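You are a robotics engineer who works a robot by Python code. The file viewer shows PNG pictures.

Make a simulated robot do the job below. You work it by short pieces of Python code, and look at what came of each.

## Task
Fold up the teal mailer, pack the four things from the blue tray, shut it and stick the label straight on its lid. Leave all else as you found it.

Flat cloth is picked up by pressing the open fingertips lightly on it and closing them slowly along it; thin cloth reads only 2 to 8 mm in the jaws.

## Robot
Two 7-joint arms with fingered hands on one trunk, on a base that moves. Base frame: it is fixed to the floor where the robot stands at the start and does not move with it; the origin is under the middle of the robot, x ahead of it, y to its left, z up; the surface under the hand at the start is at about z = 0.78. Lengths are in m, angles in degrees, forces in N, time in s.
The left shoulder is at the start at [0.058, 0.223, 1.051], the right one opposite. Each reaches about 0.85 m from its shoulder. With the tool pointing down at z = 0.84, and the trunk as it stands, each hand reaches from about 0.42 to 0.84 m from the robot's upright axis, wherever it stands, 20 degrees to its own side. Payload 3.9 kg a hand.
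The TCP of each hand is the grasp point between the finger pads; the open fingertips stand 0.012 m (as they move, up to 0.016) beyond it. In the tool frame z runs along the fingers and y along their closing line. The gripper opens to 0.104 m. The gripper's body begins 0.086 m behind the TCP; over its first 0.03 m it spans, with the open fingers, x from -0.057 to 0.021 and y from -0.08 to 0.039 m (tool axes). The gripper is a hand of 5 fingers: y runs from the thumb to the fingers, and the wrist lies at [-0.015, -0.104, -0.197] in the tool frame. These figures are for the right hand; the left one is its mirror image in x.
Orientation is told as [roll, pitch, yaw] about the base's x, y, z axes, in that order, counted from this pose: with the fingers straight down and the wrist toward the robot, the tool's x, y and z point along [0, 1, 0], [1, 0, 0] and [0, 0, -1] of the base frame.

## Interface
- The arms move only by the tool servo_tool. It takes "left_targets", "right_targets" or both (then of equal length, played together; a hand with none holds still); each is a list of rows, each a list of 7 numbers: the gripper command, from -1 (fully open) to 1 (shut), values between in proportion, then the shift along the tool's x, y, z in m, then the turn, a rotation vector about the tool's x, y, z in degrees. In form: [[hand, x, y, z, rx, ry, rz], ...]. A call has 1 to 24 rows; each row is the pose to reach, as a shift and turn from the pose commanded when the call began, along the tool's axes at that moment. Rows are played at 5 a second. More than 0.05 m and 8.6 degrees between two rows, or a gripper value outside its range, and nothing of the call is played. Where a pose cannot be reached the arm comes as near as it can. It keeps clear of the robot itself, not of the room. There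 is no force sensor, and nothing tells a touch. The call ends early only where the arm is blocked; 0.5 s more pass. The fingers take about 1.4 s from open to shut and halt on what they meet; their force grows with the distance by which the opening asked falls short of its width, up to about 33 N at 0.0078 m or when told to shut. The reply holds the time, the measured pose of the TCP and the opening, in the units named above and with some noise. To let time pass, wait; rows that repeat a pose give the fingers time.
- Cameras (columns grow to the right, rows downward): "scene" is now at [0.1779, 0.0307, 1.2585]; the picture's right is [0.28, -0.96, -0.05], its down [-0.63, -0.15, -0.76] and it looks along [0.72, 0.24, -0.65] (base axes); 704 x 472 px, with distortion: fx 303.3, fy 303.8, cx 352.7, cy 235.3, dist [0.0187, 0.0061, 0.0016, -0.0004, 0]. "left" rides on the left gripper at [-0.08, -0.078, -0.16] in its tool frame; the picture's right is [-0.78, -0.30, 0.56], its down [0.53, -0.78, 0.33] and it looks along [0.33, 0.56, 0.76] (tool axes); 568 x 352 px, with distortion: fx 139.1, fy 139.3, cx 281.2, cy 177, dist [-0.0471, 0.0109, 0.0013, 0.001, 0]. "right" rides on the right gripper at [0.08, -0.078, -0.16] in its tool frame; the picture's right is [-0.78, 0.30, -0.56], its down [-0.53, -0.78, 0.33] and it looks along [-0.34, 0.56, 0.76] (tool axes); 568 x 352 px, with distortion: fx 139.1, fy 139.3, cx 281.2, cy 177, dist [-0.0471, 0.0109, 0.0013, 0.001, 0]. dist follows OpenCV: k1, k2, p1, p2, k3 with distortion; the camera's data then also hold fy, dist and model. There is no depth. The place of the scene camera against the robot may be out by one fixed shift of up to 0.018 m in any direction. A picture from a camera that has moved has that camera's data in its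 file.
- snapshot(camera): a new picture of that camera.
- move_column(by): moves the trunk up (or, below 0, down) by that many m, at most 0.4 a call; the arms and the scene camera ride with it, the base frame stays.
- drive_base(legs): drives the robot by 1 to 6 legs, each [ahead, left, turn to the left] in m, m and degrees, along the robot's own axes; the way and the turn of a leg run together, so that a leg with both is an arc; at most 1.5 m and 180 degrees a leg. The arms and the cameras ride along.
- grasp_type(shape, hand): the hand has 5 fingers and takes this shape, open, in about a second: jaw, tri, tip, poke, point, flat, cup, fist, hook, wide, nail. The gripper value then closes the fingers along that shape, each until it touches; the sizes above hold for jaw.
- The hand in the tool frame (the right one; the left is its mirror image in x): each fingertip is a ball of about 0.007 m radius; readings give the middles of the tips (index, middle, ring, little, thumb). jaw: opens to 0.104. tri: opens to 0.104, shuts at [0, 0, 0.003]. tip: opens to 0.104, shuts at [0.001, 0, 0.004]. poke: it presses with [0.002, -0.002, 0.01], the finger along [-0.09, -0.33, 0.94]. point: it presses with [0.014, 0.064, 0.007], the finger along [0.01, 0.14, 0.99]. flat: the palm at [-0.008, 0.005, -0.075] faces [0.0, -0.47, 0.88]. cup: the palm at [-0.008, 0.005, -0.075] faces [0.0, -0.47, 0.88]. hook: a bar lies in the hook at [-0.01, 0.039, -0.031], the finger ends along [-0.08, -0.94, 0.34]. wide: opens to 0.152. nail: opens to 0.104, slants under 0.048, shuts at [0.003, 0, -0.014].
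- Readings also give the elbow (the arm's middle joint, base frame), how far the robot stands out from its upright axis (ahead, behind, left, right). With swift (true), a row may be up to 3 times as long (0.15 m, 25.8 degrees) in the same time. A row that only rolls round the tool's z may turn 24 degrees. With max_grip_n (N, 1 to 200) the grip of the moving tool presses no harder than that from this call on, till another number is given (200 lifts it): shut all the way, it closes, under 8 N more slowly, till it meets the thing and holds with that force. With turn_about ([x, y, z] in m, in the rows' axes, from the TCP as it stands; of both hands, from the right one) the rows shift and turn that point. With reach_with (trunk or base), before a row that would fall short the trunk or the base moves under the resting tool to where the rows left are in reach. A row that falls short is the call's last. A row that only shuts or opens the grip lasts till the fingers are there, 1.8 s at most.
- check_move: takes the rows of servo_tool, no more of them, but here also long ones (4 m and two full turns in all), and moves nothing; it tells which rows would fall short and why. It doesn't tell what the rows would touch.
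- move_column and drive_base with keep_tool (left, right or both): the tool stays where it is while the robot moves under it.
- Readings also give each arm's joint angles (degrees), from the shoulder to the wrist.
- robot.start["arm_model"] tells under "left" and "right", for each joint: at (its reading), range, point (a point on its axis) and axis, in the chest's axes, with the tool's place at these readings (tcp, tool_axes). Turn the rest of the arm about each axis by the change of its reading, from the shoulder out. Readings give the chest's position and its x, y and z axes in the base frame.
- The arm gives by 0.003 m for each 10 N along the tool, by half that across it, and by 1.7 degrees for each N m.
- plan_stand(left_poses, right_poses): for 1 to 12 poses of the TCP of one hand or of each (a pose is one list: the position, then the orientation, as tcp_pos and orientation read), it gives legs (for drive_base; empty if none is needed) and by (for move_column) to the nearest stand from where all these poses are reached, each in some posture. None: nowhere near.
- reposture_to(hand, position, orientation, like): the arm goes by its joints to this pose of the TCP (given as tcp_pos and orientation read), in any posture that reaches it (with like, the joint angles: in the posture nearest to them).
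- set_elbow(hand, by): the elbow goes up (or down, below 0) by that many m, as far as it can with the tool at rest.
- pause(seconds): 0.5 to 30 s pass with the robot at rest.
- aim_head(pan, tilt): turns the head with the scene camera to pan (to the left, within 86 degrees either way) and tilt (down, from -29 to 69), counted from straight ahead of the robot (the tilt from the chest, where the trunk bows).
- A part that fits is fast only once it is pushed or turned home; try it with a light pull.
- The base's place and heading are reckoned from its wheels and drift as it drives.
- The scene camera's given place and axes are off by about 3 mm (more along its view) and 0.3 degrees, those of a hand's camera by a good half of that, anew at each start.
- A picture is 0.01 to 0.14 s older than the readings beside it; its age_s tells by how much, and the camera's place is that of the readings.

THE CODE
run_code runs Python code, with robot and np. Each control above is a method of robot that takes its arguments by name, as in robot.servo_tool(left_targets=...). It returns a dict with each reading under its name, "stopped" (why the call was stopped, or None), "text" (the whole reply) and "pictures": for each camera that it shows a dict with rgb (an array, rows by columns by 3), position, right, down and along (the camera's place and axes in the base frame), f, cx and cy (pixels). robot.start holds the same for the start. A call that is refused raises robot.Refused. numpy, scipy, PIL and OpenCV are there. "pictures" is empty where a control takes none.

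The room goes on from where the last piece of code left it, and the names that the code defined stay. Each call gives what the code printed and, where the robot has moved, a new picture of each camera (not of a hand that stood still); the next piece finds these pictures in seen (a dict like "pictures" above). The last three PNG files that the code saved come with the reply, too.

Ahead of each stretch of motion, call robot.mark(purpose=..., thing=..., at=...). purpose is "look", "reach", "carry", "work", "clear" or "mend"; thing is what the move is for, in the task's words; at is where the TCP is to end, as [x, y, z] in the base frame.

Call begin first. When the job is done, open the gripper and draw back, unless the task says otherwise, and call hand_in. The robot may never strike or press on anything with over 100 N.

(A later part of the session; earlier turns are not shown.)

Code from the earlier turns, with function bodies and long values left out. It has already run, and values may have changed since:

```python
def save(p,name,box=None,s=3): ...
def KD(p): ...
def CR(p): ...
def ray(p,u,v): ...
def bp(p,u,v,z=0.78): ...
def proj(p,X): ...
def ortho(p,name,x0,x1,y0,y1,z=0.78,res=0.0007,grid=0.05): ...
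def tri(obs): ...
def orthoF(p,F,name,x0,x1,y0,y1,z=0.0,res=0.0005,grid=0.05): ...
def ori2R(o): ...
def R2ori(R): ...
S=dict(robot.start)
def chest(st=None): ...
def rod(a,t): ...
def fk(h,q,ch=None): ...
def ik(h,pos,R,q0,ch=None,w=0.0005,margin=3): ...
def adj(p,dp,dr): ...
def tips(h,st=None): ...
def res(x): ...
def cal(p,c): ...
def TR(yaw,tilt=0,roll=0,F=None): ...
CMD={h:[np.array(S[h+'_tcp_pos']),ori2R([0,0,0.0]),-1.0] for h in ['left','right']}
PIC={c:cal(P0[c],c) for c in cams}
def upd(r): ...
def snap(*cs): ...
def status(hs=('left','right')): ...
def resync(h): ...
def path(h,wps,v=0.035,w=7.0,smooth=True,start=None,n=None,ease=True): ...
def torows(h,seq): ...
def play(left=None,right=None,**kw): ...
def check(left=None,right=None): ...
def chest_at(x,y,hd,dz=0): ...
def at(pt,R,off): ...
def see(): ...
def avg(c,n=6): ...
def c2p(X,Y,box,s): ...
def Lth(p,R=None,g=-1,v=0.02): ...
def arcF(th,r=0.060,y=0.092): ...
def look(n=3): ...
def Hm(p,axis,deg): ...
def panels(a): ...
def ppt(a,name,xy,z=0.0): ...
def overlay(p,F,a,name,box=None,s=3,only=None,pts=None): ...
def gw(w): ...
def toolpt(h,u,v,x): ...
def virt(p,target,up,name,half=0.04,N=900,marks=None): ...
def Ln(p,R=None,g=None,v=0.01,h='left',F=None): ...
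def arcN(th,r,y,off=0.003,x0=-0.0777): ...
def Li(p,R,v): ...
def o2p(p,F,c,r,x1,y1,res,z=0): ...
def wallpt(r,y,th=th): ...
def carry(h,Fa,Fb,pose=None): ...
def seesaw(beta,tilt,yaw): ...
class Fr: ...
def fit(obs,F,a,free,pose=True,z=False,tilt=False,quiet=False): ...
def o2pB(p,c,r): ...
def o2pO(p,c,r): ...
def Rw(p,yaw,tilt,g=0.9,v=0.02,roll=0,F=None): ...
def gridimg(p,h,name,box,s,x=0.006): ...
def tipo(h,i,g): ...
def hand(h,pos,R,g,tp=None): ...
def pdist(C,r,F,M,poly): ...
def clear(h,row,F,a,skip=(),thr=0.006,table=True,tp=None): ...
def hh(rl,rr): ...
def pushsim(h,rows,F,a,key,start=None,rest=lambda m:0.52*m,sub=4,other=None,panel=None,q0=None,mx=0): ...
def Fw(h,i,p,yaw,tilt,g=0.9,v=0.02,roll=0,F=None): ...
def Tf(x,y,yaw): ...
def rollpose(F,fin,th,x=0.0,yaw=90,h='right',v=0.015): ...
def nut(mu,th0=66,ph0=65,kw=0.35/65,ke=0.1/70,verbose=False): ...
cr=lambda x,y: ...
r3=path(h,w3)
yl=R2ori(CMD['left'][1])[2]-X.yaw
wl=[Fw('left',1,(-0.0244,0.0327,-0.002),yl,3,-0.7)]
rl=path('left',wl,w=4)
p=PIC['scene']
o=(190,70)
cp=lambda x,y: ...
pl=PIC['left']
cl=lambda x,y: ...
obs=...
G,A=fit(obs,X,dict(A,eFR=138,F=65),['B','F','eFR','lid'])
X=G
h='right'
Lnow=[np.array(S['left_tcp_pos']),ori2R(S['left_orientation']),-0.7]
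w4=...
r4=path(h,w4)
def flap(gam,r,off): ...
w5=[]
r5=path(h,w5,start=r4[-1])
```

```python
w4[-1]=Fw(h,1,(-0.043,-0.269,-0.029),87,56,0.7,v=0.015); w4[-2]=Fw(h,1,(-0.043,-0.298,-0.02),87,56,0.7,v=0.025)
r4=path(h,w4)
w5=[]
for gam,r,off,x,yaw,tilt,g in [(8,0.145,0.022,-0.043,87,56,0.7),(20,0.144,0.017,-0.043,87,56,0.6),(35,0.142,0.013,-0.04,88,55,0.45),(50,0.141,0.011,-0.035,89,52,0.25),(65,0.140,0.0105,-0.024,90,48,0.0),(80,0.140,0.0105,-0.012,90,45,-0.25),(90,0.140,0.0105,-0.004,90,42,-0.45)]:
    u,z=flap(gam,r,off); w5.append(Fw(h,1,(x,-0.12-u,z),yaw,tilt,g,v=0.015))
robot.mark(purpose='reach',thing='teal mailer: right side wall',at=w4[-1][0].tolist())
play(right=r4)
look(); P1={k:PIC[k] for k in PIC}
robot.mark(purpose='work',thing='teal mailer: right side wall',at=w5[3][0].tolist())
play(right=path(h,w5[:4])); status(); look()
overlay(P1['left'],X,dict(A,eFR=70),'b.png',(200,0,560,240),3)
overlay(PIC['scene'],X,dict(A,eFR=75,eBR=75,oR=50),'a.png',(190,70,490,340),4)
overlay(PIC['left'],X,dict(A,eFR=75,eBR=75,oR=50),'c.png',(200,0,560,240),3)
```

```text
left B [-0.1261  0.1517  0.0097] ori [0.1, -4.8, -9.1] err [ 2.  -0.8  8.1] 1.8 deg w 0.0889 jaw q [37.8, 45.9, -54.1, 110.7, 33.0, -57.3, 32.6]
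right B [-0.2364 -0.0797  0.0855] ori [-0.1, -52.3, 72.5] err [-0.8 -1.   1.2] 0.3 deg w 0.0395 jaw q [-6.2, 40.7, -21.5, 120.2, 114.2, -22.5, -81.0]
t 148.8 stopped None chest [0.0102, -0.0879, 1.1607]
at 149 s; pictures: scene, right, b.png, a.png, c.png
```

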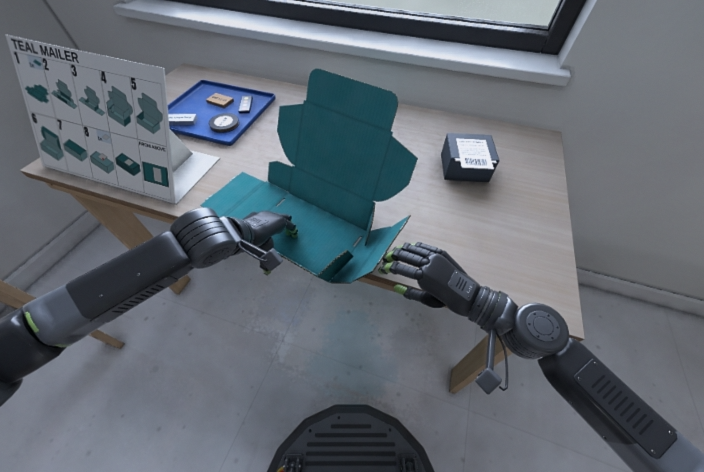

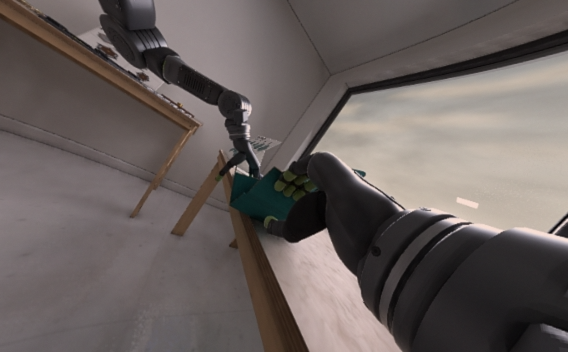

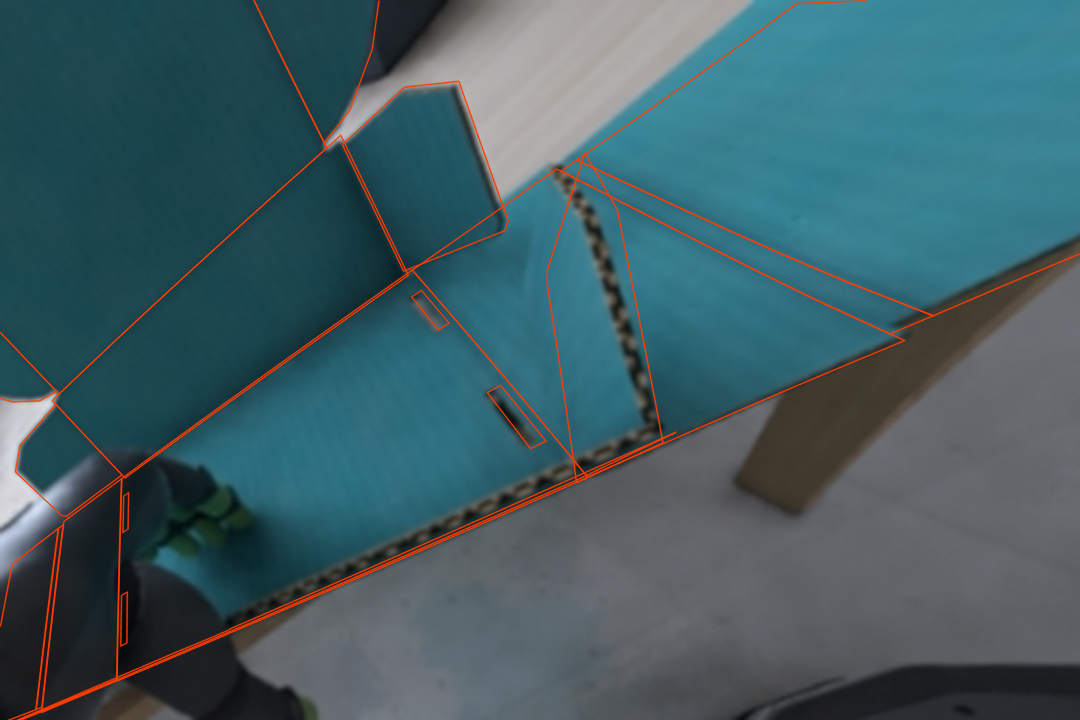

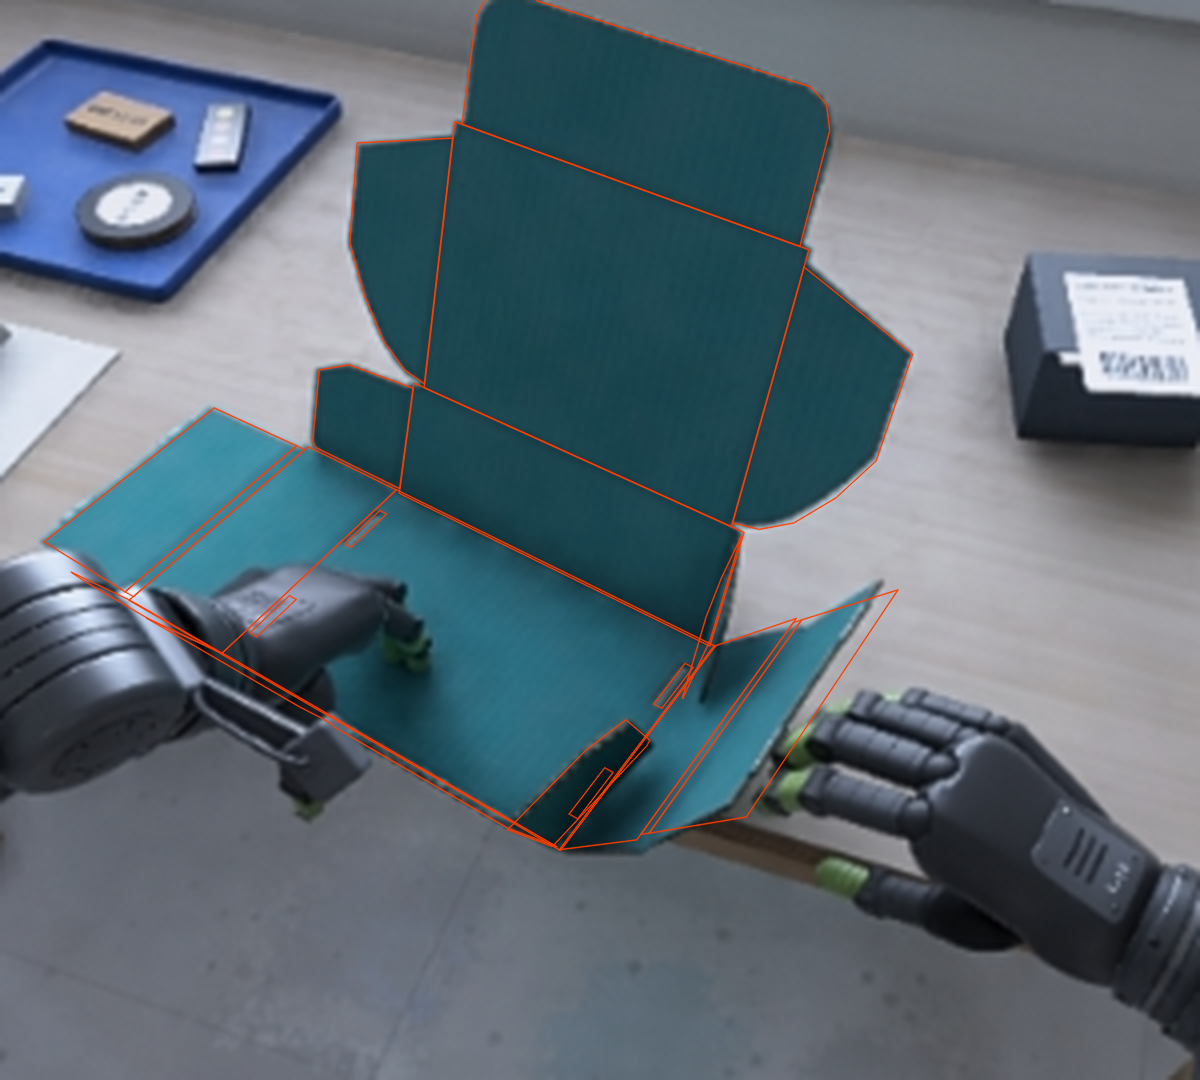

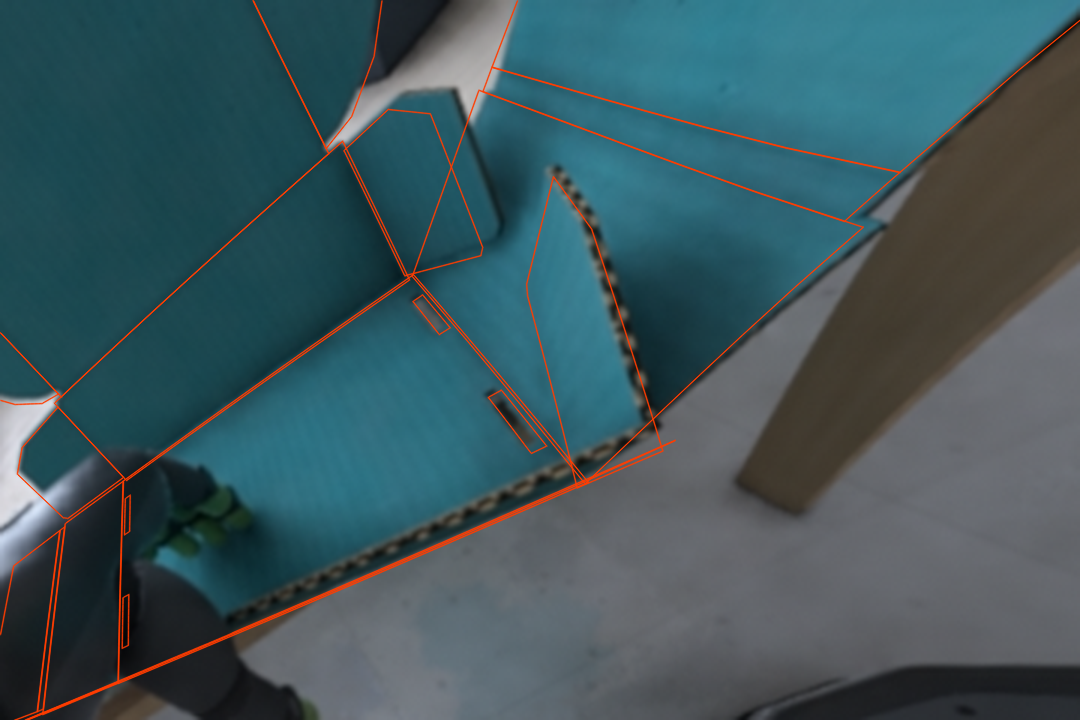

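```python
p=PIC['scene']; o=(190,70); cp=lambda x,y:c2p(x,y,o,4)
pl=PIC['left']; cl=lambda x,y:c2p(x,y,(200,0),3)
obs=[(p,cp(213,406),'iL',(0.0735,0.2755)),(p,cp(366,527),'base',(0.042,0.114)),(p,cp(591,794),'base',(-0.042,-0.114)),(p,cp(672,687),'base',(0.042,-0.114)),(pl,cl(885,222),'oR',(-0.079,-0.1955)),(p,cp(642,852),'oR',(-0.079,-0.1955)),(p,cp(882,582),'iR',(0.0735,-0.2755)),(p,cp(730,806),'iR',(-0.0735,-0.2755)),
(p,cp(350,365),'eBL',(0.1475,0.168)),(p,cp(318,370),'eBL',(0.1355,0.1916)),(p,cp(912,353),'dR',(0.279,-0.175)),(pl,cl(655,426),'F',(-0.1545,-0.117)),(pl,cl(553,169),'eFR',(-0.1355,-0.1916)),(pl,cl(455,89),'eBR',(0.1355,-0.1916))]
G,A=fit(obs,X,dict(A,eFR=75,oR=45,sR=8,iR=8),['B','F','eFR','eBR','lid','oR','iR'])
X=G
w6=[Fw(h,1,(-0.028,-0.185,0.125),90,51,0.1,v=0.016),Fw(h,1,(-0.014,-0.139,0.1375),90,50,-0.15,v=0.016),rollpose(X,(-0.021,0.132),(0.036,0.062),x=-0.004,v=0.015),rollpose(X,(-0.049,0.1195),(0.0125,0.058),x=0.0,v=0.011),rollpose(X,(-0.060,0.107),(0.0095,0.058),x=0.0,v=0.008)]
for w,(ga,be) in zip(w6,[(55,25),(70,35),(80,50),(88,62),(90,73)]):
    a=dict(A,oR=ga,sR=be/2,iR=be/2,eFR=88,eBR=88); print(round(w[2],2),R2ori(w[1]),clear('right',w,X,a,thr=0.012),hh(Lnow,w))
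r6=path(h,w6); print(len(r6))
check(right=r6)
```

```text
pose [0.5112 0.1589 0.7823] T [0.0553 0.0625 0.    ] yaw -16.54 pitch 0.0 roll 0.0 {'B': 64.4, 'F': 67.3, 'eFR': 72.8, 'eBR': 65.7, 'lid': 3.1, 'oR': 44.3, 'iR': 9.2} res [0.4, 0.3, 0.1, 0.2, 0.1, -0.7, 0.4, -0.8, -0.2, 2.2, 1.3, -0.8, 0.9, -1.0, 0.6, -0.7, 0.1, -0.3, 0.5, -0.3, 0.0, 0.0, 1.2, -0.9, 0.7, 1.6, 0.1, 0.1]
0.1 [  0.        -51.         73.4642817] ['iR:mid1.00 -0'] cam-idx1.00 133
-0.15 [-6.36110936e-15 -5.00000000e+01  7.34642817e+01] ['iR:mid1.00 0'] cam-idx0.94 115
-0.44 [  0.         -50.84456588  73.4642817 ] ['iR:mid1.00 -0'] idx0.00-idx1.00 100
-0.38 [ 6.36110936e-15 -4.50000000e+01  7.34642817e+01] ['eFR:th1.00 10', 'oR:th1.00 2', 'sR:th0.94 10', 'iR:mid1.00 1'] idx0.00-idx1.00 73
-0.34 [-6.36110936e-15 -3.51852133e+01  7.34642817e+01] ['eFR:th1.00 7', 'oR:th1.00 1', 'sR:th0.89 9', 'iR:mid1.00 1'] idx0.00-idx1.00 60
13
every row is in reach
right fingertips at the last pose, as now bent (base frame): [[0.474, 0.095, 0.88], [0.49, 0.09, 0.881], [0.505, 0.084, 0.884], [0.518, 0.074, 0.895], [0.467, 0.051, 0.851]]
at 149 s; pictures: scene
```

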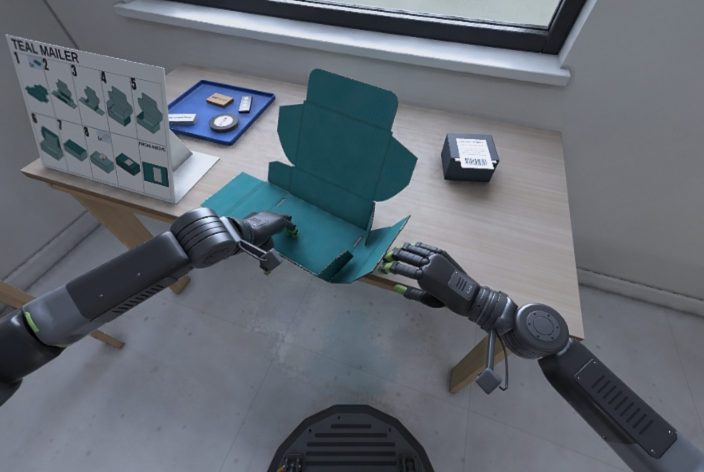

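```python
w6=[Fw(h,1,(-0.028,-0.184,0.120),90,51,0.1,v=0.016),Fw(h,1,(-0.014,-0.141,0.130),90,50,-0.1,v=0.016),rollpose(X,(-0.0157,0.125),(0.034,0.064),x=-0.004,v=0.014),rollpose(X,(-0.0415,0.115),(0.0125,0.06),x=0.0,v=0.01),rollpose(X,(-0.052,0.105),(0.0095,0.06),x=0.0,v=0.007)]
r6=path(h,w6); print(len(r6),[round(w[2],2) for w in w6])
mL=X.l(at(CMD['left'][0],CMD['left'][1],-tipo('left',1,-0.7))); yl=R2ori(CMD['left'][1])[2]-X.yaw; print(mL,yl)
rl=[tuple(CMD['left'])]*(len(r6)-7)+path('left',[Fw('left',1,mL,yl,0,-0.1)],n=5)
robot.mark(purpose='work',thing='teal mailer: right side wall',at=w6[-1][0].tolist())
play(left=rl,right=r6); status(); look(); print(X.l(tips('left')).round(3),X.l(tips('right')).round(3))
a=dict(A,eFR=90,eBR=92,oR=90,sR=37,iR=37,F=84)
overlay(PIC['scene'],X,a,'a.png',(190,70,490,340),4)
save(PIC['right'],'b.png',(130,70,430,350),4)
overlay(PIC['left'],X,a,'c.png',(200,0,560,240),3)
```

```text
13 [0.1, -0.1, -0.22, -0.19, -0.17]
[-0.03092616  0.03212075 -0.002     ] 7.6357182962712855
left B [-0.1121  0.1463  0.0132] ori [0.0, -1.6, -8.8] err [1.6 0.2 8.9] 1.6 deg w 0.0587 jaw q [41.6, 42.9, -54.8, 106.9, 36.8, -61.2, 30.4]
right B [-0.1313  0.0186  0.0891] ori [-0.1, -36.5, 73.5] err [-0.6  0.1  1. ] 0.3 deg w 0.061 jaw q [30.9, 29.9, -45.9, 107.5, 56.0, -31.5, -14.9]
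t 151.9 stopped None chest [0.0095, -0.0874, 1.16]
[[-0.026  0.016  0.007]
 [-0.032  0.033  0.008]
 [-0.033  0.05   0.012]
 [-0.034  0.063  0.022]
 [-0.102  0.012  0.007]] [[-0.018 -0.068  0.107]
 [-0.001 -0.068  0.106]
 [ 0.017 -0.071  0.11 ]
 [ 0.03  -0.076  0.119]
 [-0.011 -0.13   0.061]]
at 152 s; pictures: scene, right, left, a.png, b.png, c.png
```

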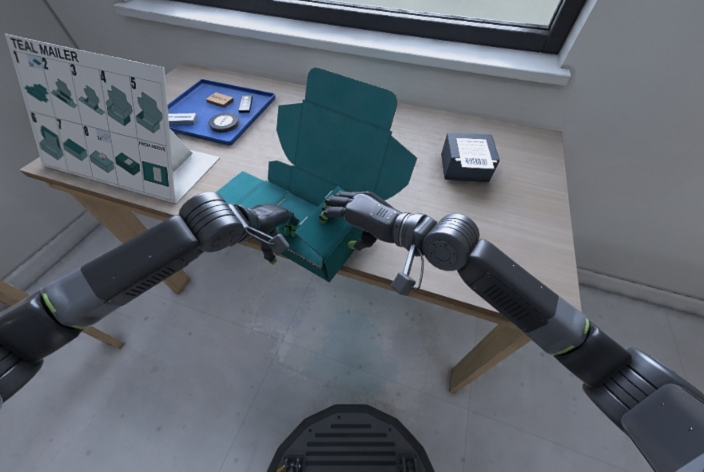

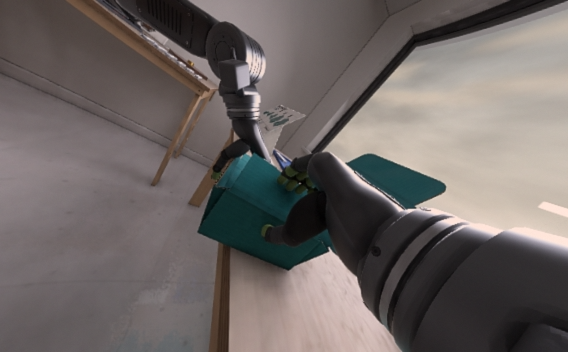

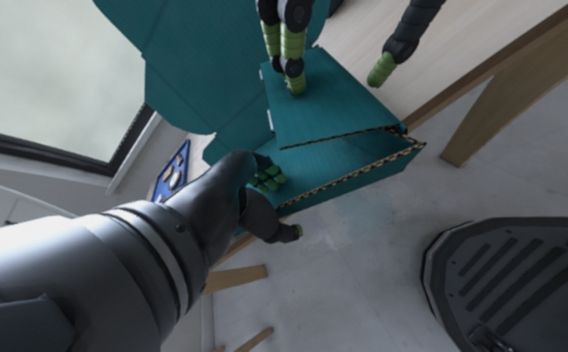

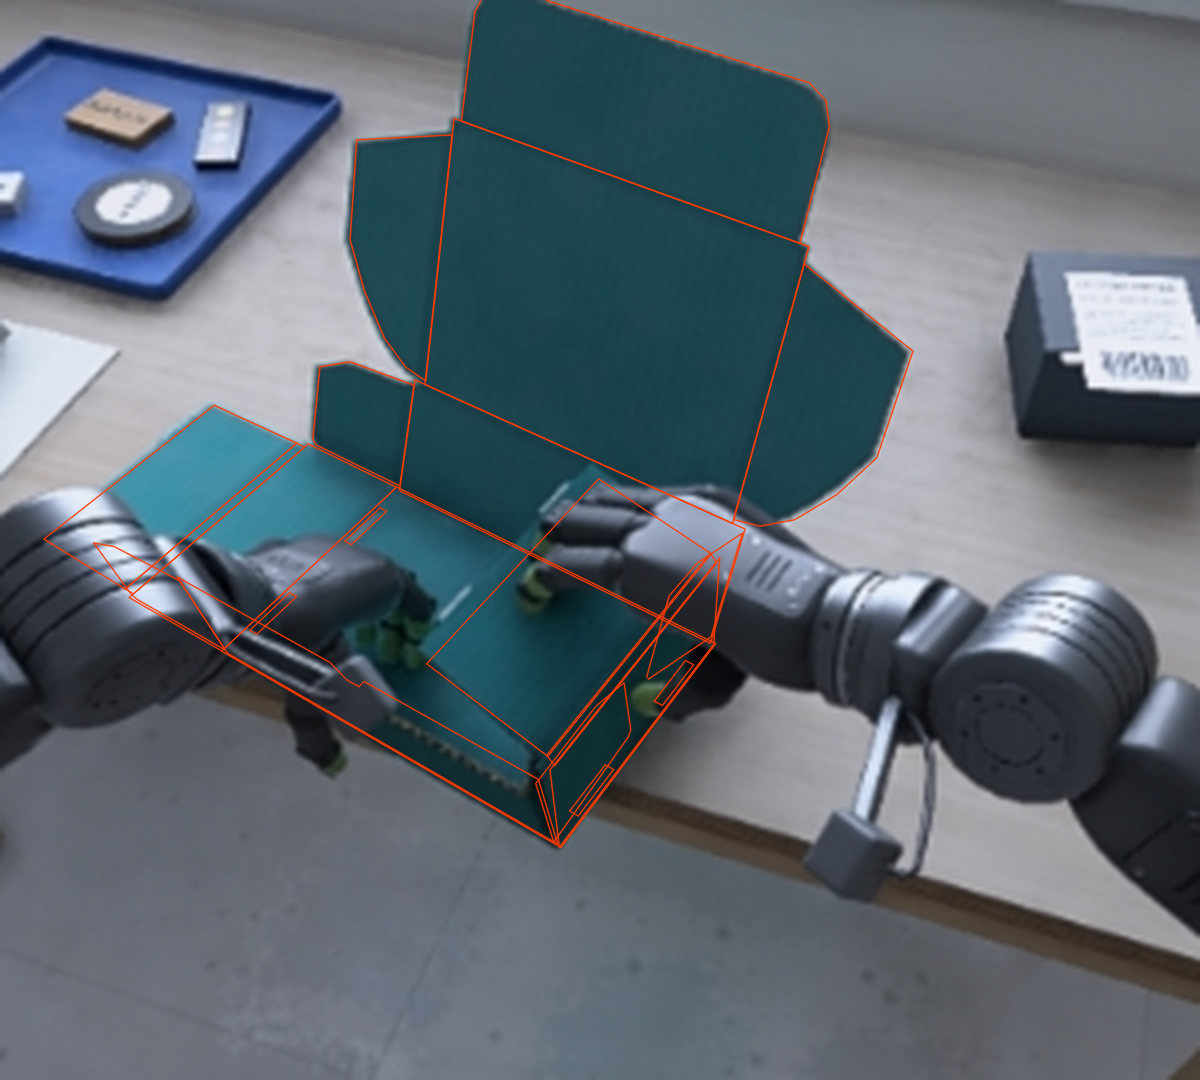

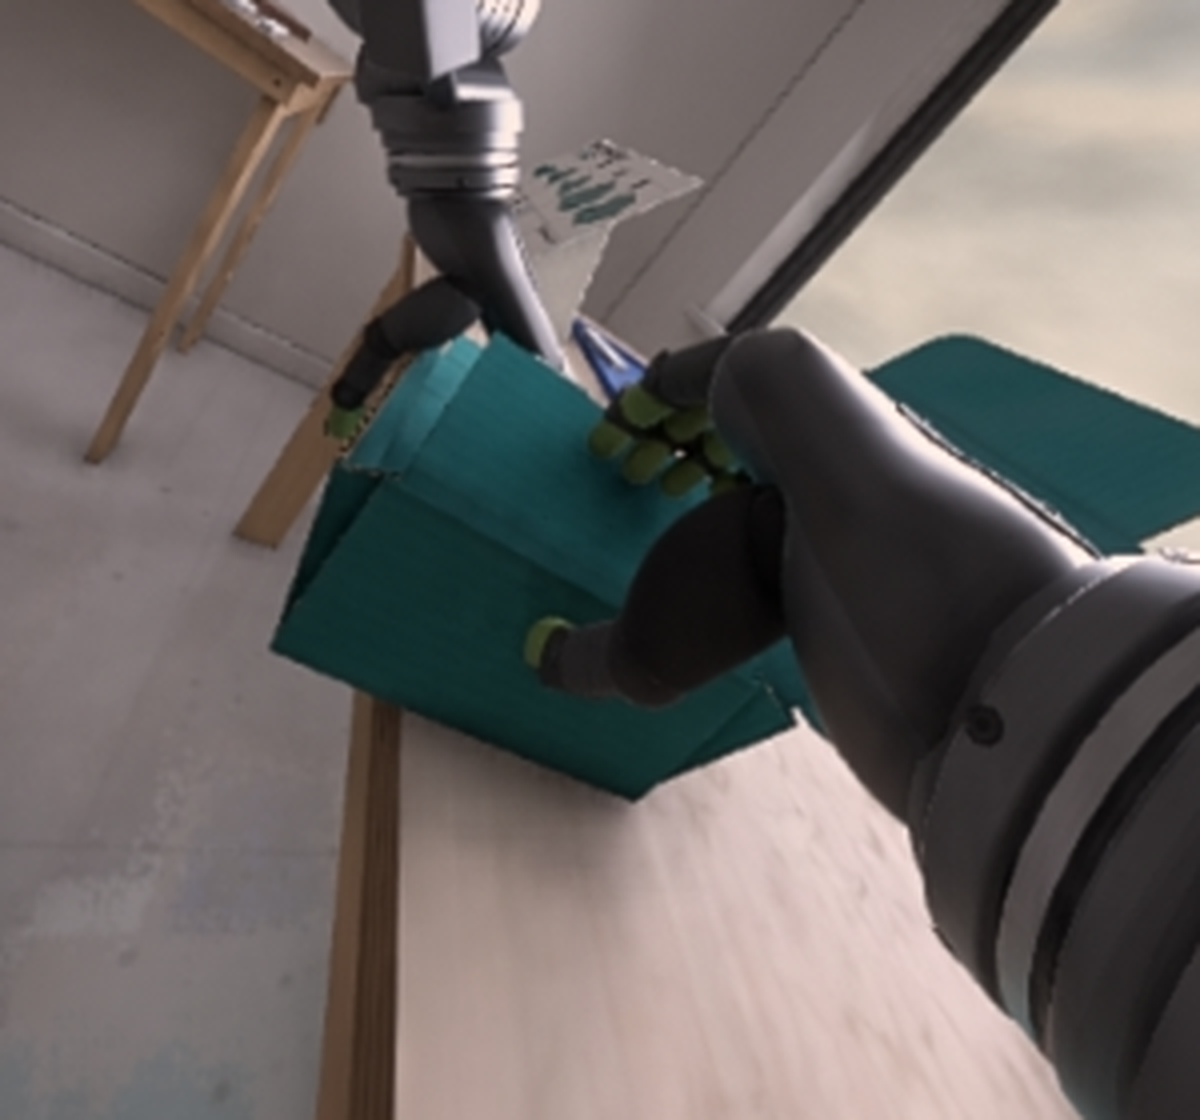

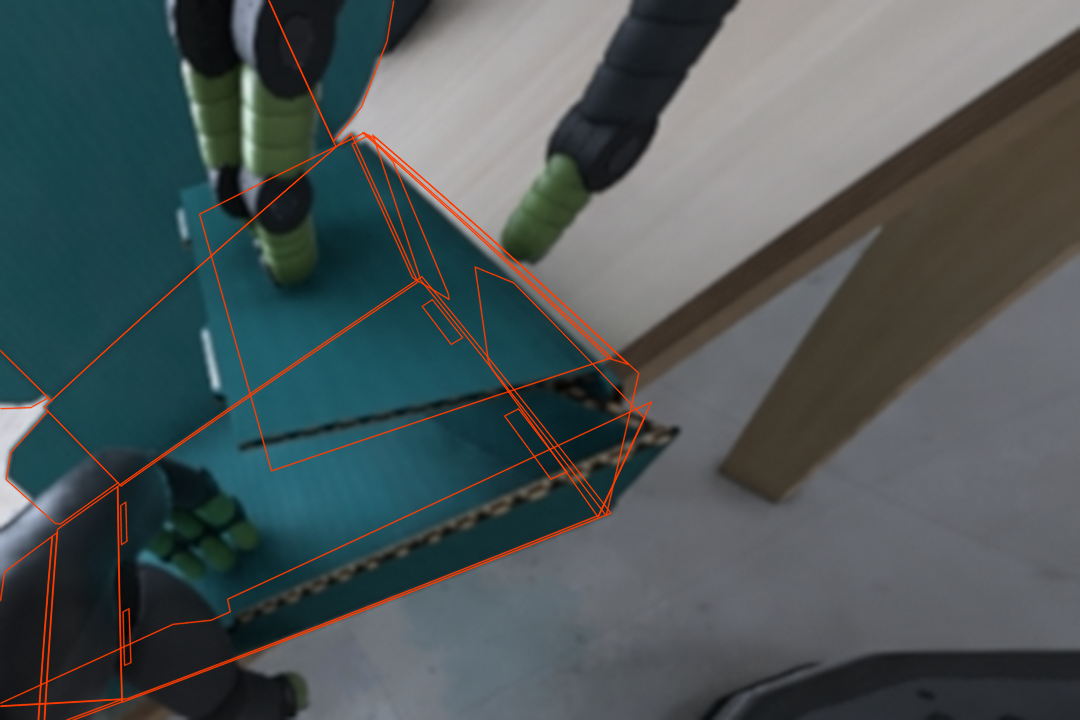

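```python
p=PIC['scene']; o=(190,70); cp=lambda x,y:c2p(x,y,o,4)
pl=PIC['left']; cl=lambda x,y:c2p(x,y,(200,0),3)
pr=PIC['right']; cr=lambda x,y:c2p(x,y,(130,70),4)
obs=[(p,cp(213,406),'iL',(0.0735,0.2755)),(p,cp(366,525),'base',(0.042,0.114)),(p,cp(557,849),'base',(-0.079,-0.121,-0.003)),(pr,cr(273,649),'base',(-0.079,-0.121,-0.003)),(pr,cr(636,800),'base',(0.079,-0.121,-0.003)),(pr,cr(381,476),'oR',(-0.079,-0.1955,-0.003)),(pl,cl(240,448),'iR',(-0.0735,-0.2755,-0.0015)),(pl,cl(180,189),'iR',(0.0735,-0.2755,-0.0015)),(p,cp(590,465),'iR',(0.0735,-0.2755,-0.003)),(pr,cr(497,332),'iR',(-0.0735,-0.2755,-0.003)),
(p,cp(350,362),'eBL',(0.1475,0.168)),(p,cp(318,367),'eBL',(0.1355,0.1916)),(p,cp(912,351),'dR',(0.279,-0.175)),(pl,cl(678,429),'F',(-0.1545,-0.118,-0.003)),(pr,cr(333,467),'F',(-0.1545,-0.118,-0.003))]
G,A=fit(obs,X,dict(A,eFR=105,eBR=103,oR=94,sR=37,iR=33,F=79),['B','F','lid','oR','iR','sR'])
X=G
overlay(PIC['left'],X,A,'c.png',(330,90,450,180),9)
save(PIC['right'],'b.png',(190,150,350,280),7)
print(X.l(tips('right')).round(4))
```

```text
pose [0.5102 0.1603 0.7823] T [0.0542 0.0638 0.    ] yaw -16.54 pitch 0.0 roll 0.0 {'B': 63.0, 'F': 81.3, 'lid': 3.9, 'oR': 94.8, 'iR': 55.5, 'sR': 5.6} res [-0.3, -0.1, -0.6, 0.4, 0.7, 0.7, -1.5, 1.2, -0.9, 0.9, 2.1, 1.0, 0.3, 0.6, -0.0, 0.3, 1.7, -0.7, 0.3, -1.2, -0.2, -0.0, 0.2, -0.0, -0.0, -0.1, 0.1, 1.2, 2.4, -0.9]
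[[-0.0166 -0.0695  0.1067]
 [ 0.0005 -0.069   0.1057]
 [ 0.0181 -0.072   0.1096]
 [ 0.0315 -0.0769  0.1191]
 [-0.0099 -0.1314  0.0612]]
at 152 s; pictures: c.png, b.png
```

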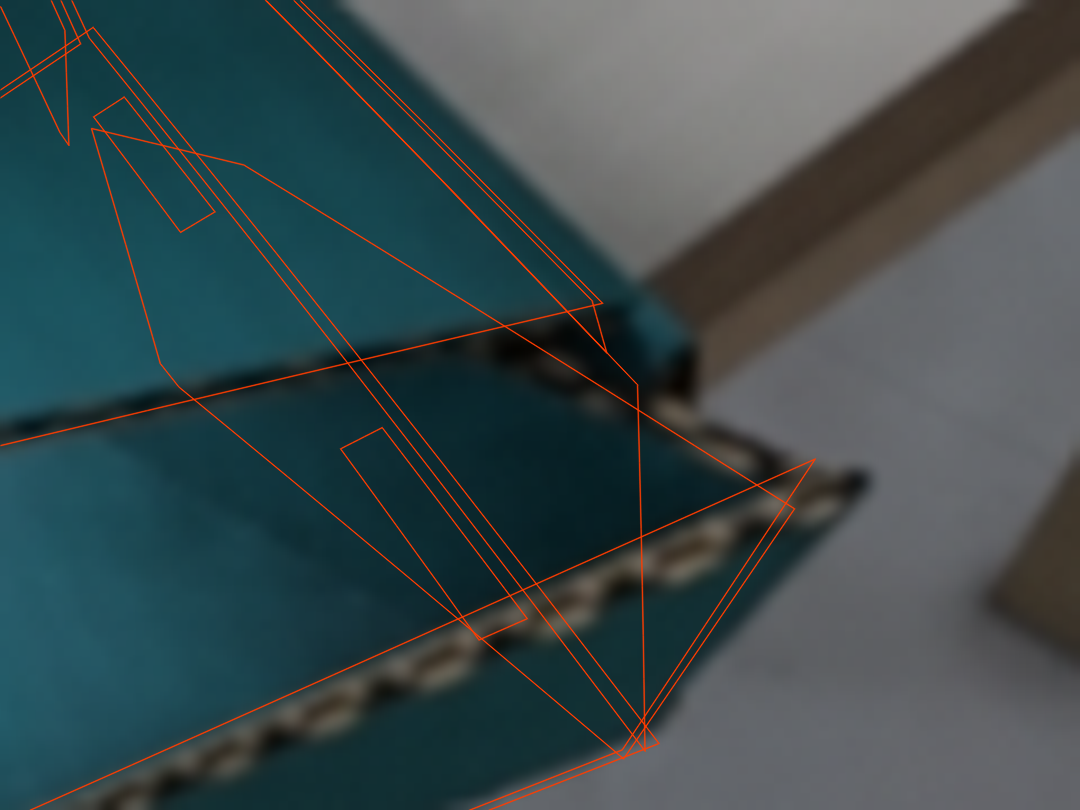

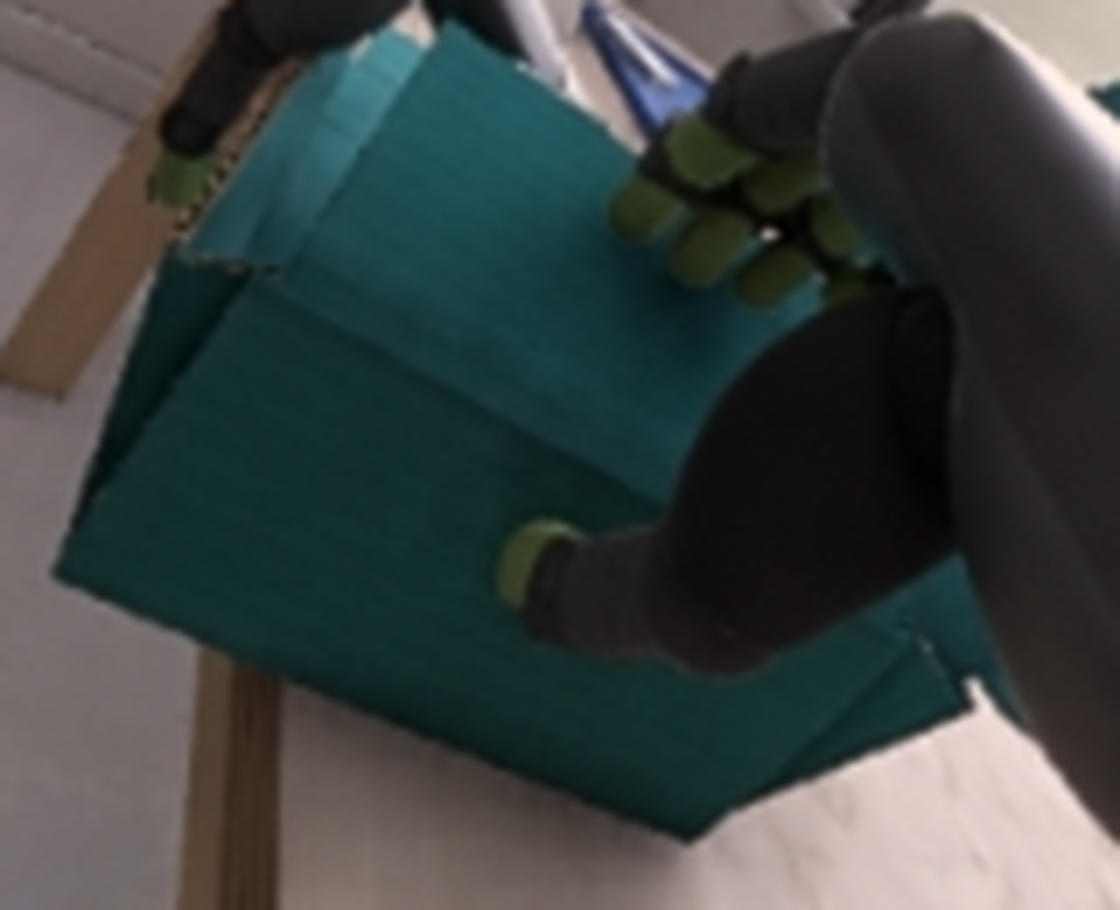

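```python
w7=[rollpose(X,(-0.058,0.094),(0.0095,0.058),x=0.003,v=0.004),rollpose(X,(-0.060,0.083),(0.0095,0.055),x=0.005,v=0.004)]
r7=path(h,w7,w=3); print(len(r7),[round(w[2],2) for w in w7])
robot.mark(purpose='work',thing='teal mailer: right inner wall',at=w7[-1][0].tolist())
play(right=r7); status(); look(); print(S['right_fingertips'],X.l(tips('right')).round(3))
a=dict(A,eFR=105,eBR=100,oR=92,sR=35,iR=59)
overlay(PIC['scene'],X,a,'a.png',(190,70,490,340),4,only=['B','lid','dL','dR','tuck','eBL','iL','base'])
save(PIC['right'],'b.png',(190,150,350,280),7)
overlay(PIC['left'],X,a,'c.png',(230,20,470,220),5,only=['iR','F','B'])
```

```text
6 [-0.18, -0.15]
left B [-0.1119  0.1457  0.0132] ori [-0.1, -1.9, -9.0] err [ 2.  -0.3  8.9] 1.9 deg w 0.0514 jaw q [41.6, 42.9, -54.8, 106.9, 36.7, -61.0, 30.3]
right B [-0.1243  0.0243  0.0816] ori [-0.2, -23.0, 73.5] err [-0.6  2.8  6.5] 1.1 deg w 0.0617 jaw q [38.4, 25.4, -47.9, 104.9, 50.1, -48.7, -6.3]
t 153.7 stopped None chest [0.0092, -0.0872, 1.1601]
[[0.0057, 0.0368, 0.0042], [-0.011, 0.04, 0.0044], [-0.0284, 0.0378, -0.0004], [-0.0418, 0.0395, -0.0109], [-0.0003, -0.0387, 0.0032]] [[-0.013 -0.058  0.09 ]
 [ 0.004 -0.055  0.091]
 [ 0.021 -0.059  0.095]
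 [ 0.034 -0.062  0.105]
 [-0.007 -0.128  0.061]]
at 154 s; pictures: scene, right, left, a.png, b.png, c.png
```

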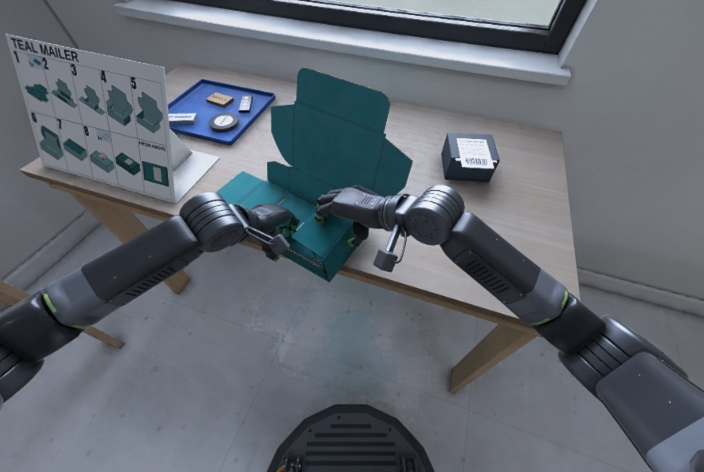

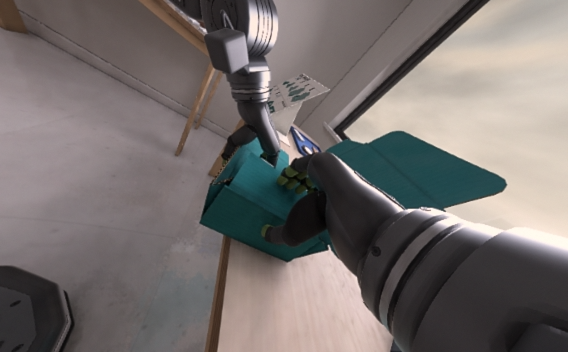

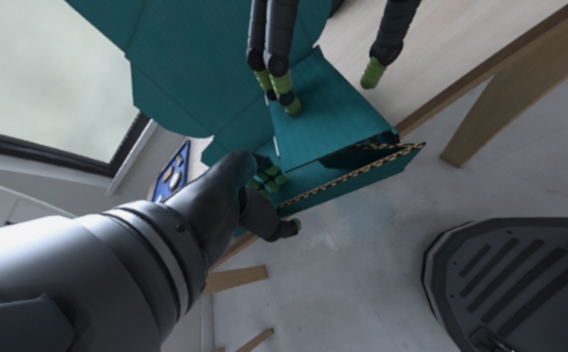

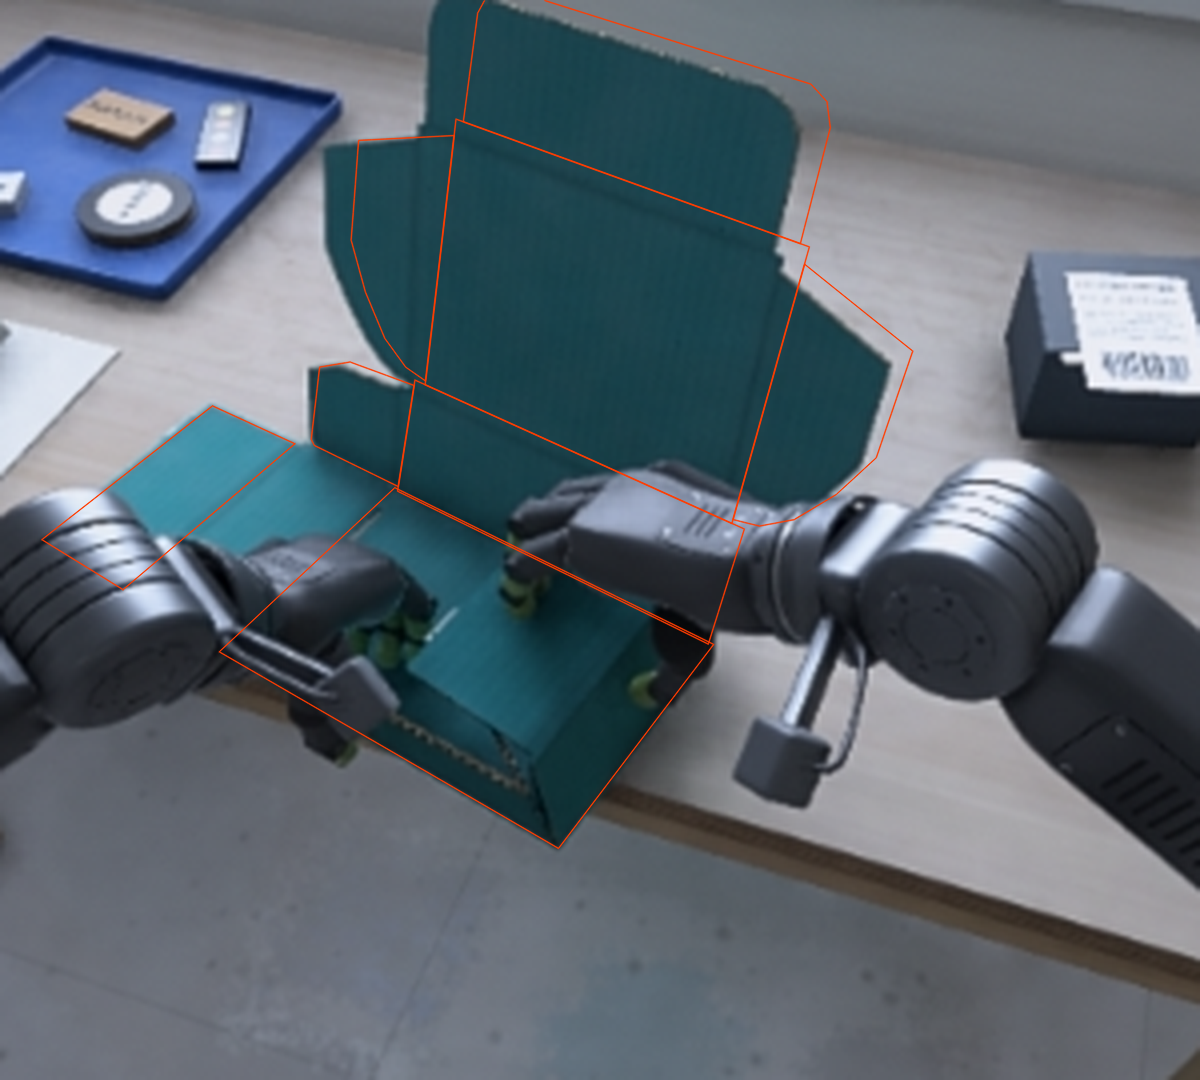

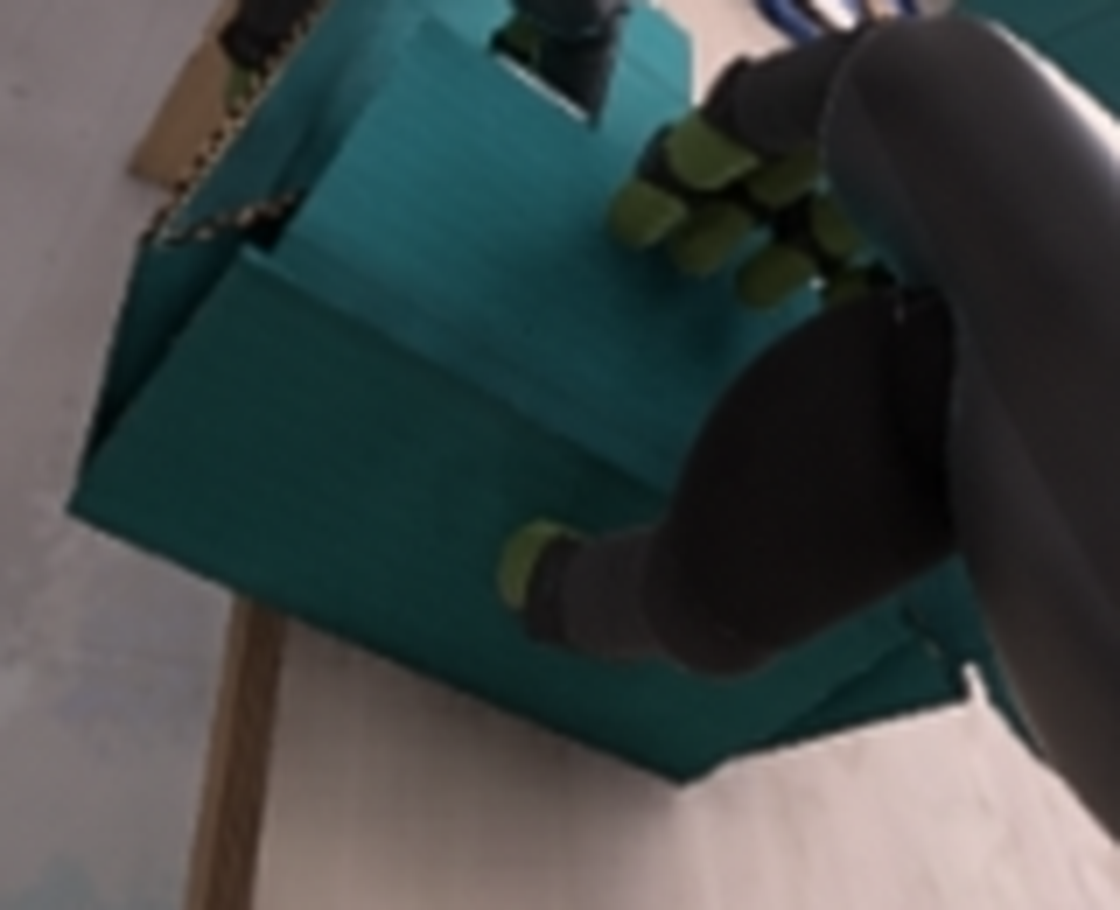

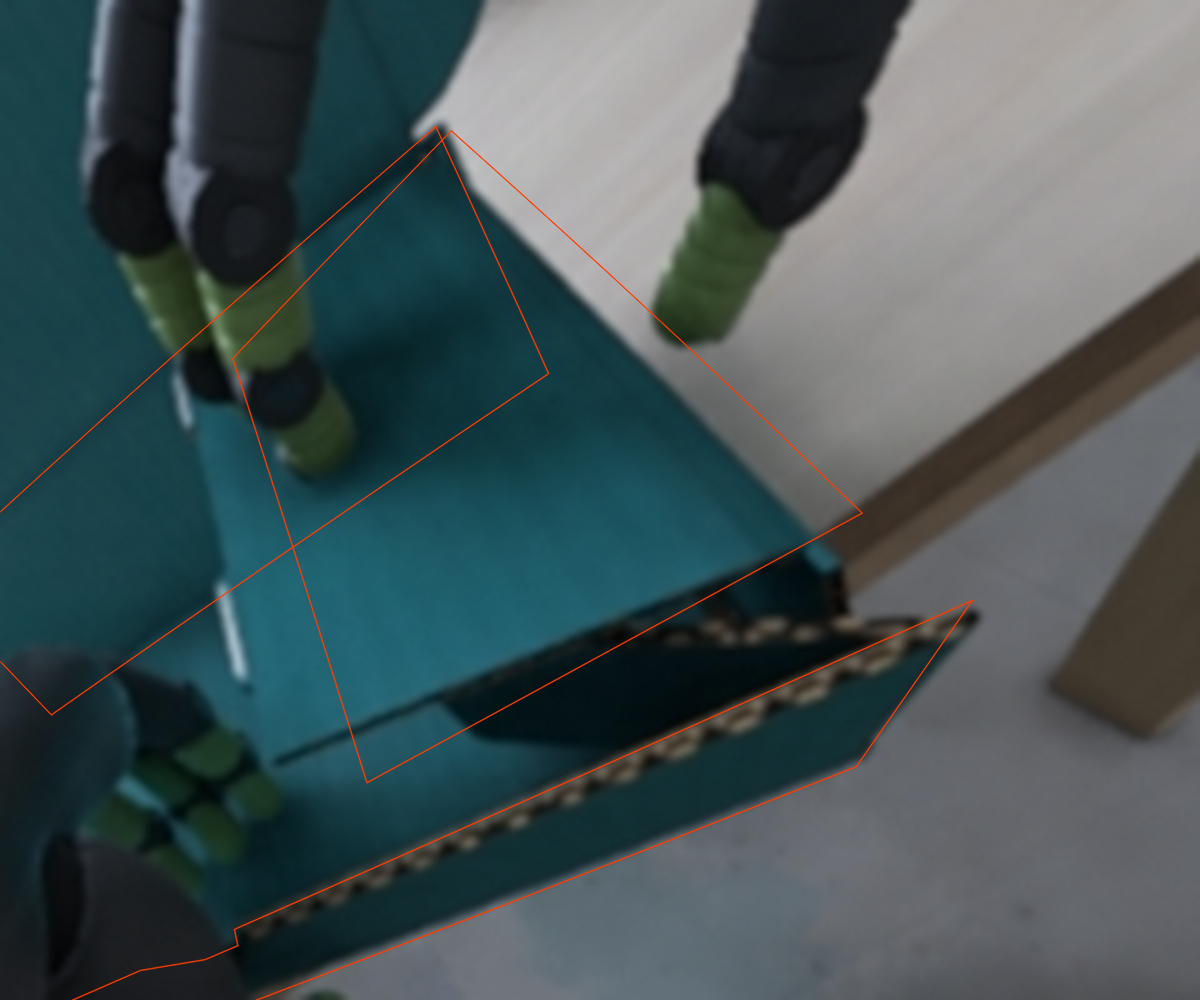

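```python
p=PIC['scene']; o=(190,70); cp=lambda x,y:c2p(x,y,o,4)
pl=PIC['left']; cl=lambda x,y:c2p(x,y,(230,20),5)
pr=PIC['right']; cr=lambda x,y:c2p(x,y,(190,150),7)
obs=[(p,cp(213,406),'iL',(0.0735,0.2755)),(p,cp(366,525),'base',(0.042,0.114)),(p,cp(557,849),'base',(-0.079,-0.121,-0.003)),(pr,cr(68,510),'base',(-0.079,-0.121,-0.003)),(pr,cr(684,785),'base',(0.079,-0.121,-0.003)),(pr,cr(245,251),'oR',(-0.079,-0.1955,-0.003)),(pl,cl(836,566),'oR',(-0.079,-0.1955,-0.003)),(pl,cl(275,764),'iR',(-0.0735,-0.2755,-0.0015)),(p,cp(409,671),'iR',(-0.0735,-0.2755,-0.003)),(pr,cr(425,15),'iR',(-0.0735,-0.2755,-0.003)),
(p,cp(340,364),'eBL',(0.1475,0.168)),(p,cp(309,369),'eBL',(0.1355,0.1916)),(p,cp(890,364),'dR',(0.279,-0.175)),(p,cp(324,148),'dL',(0.279,0.175)),(pl,cl(978,616),'F',(-0.1545,-0.118,-0.003)),(pr,cr(143,240),'F',(-0.1545,-0.118,-0.003)),(pl,cl(480,737),'eFR',(-0.0835,-0.190))]
G,A=fit(obs,X,dict(A,eFR=135,eBR=120,oR=100,sR=37,iR=50,F=81,B=70),['B','F','lid','oR','iR','sR','eFR'])
X=G
overlay(PIC['right'],X,A,'a.png',(290,200,350,270),14,only=['eBR','B','oR'])
save(PIC['right'],'b.png',(290,200,350,270),14)
save(PIC['left'],'c.png',(340,110,440,180),11)
print(X.l(tips('right')).round(4))
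for ph in (100,110,120,130,140):
    a=dict(A,eBR=ph); Mi=panels(a)['iR'][0]
    print(ph,[((ppt(a,'eBR',xy)-Mi[:3,3])@Mi[:3,:3]).round(4) for xy in [(0.1475,-0.168),(0.1355,-0.1916)]], ppt(a,'eBR',(0.1475,-0.168)).round(3))
```

```text
pose [0.5116 0.1615 0.7823] T [0.0555 0.0652 0.    ] yaw -16.67 pitch 0.0 roll 0.0 {'B': 71.3, 'F': 81.1, 'lid': 3.9, 'oR': 98.2, 'iR': 67.6, 'sR': 10.0, 'eFR': 146.2} res [-0.1, -0.5, -0.6, -0.1, 0.4, 0.1, 0.2, 0.5, -0.5, -0.1, 1.5, 0.8, 0.5, 0.8, 0.8, 0.5, -0.2, -1.1, 1.3, -0.0, -0.3, -0.1, 0.3, -0.2, -0.1, -0.0, -0.3, -1.0, 0.4, 1.2, 2.1, 0.4, 1.6, 0.3]
[[-0.0139 -0.0597  0.0898]
 [ 0.0028 -0.0566  0.0909]
 [ 0.0202 -0.0605  0.0945]
 [ 0.0336 -0.063   0.1049]
 [-0.0077 -0.1295  0.0612]]
100 [array([ 0.0537, -0.2026, -0.0005]), array([ 0.0279, -0.2064,  0.0037])] [ 0.054 -0.107  0.08 ]
110 [array([ 0.0561, -0.211 ,  0.0009]), array([ 0.0312, -0.2188,  0.0057])] [ 0.056 -0.098  0.079]
120 [array([ 0.0598, -0.2189,  0.0027]), array([ 0.0366, -0.2303,  0.0084])] [ 0.06  -0.09   0.077]
130 [array([ 0.0648, -0.2259,  0.005 ]), array([ 0.0439, -0.2406,  0.0116])] [ 0.065 -0.083  0.076]
140 [array([ 0.0709, -0.2319,  0.0075]), array([ 0.0527, -0.2494,  0.0153])] [ 0.071 -0.077  0.074]
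at 154 s; pictures: a.png, b.png, c.png
```

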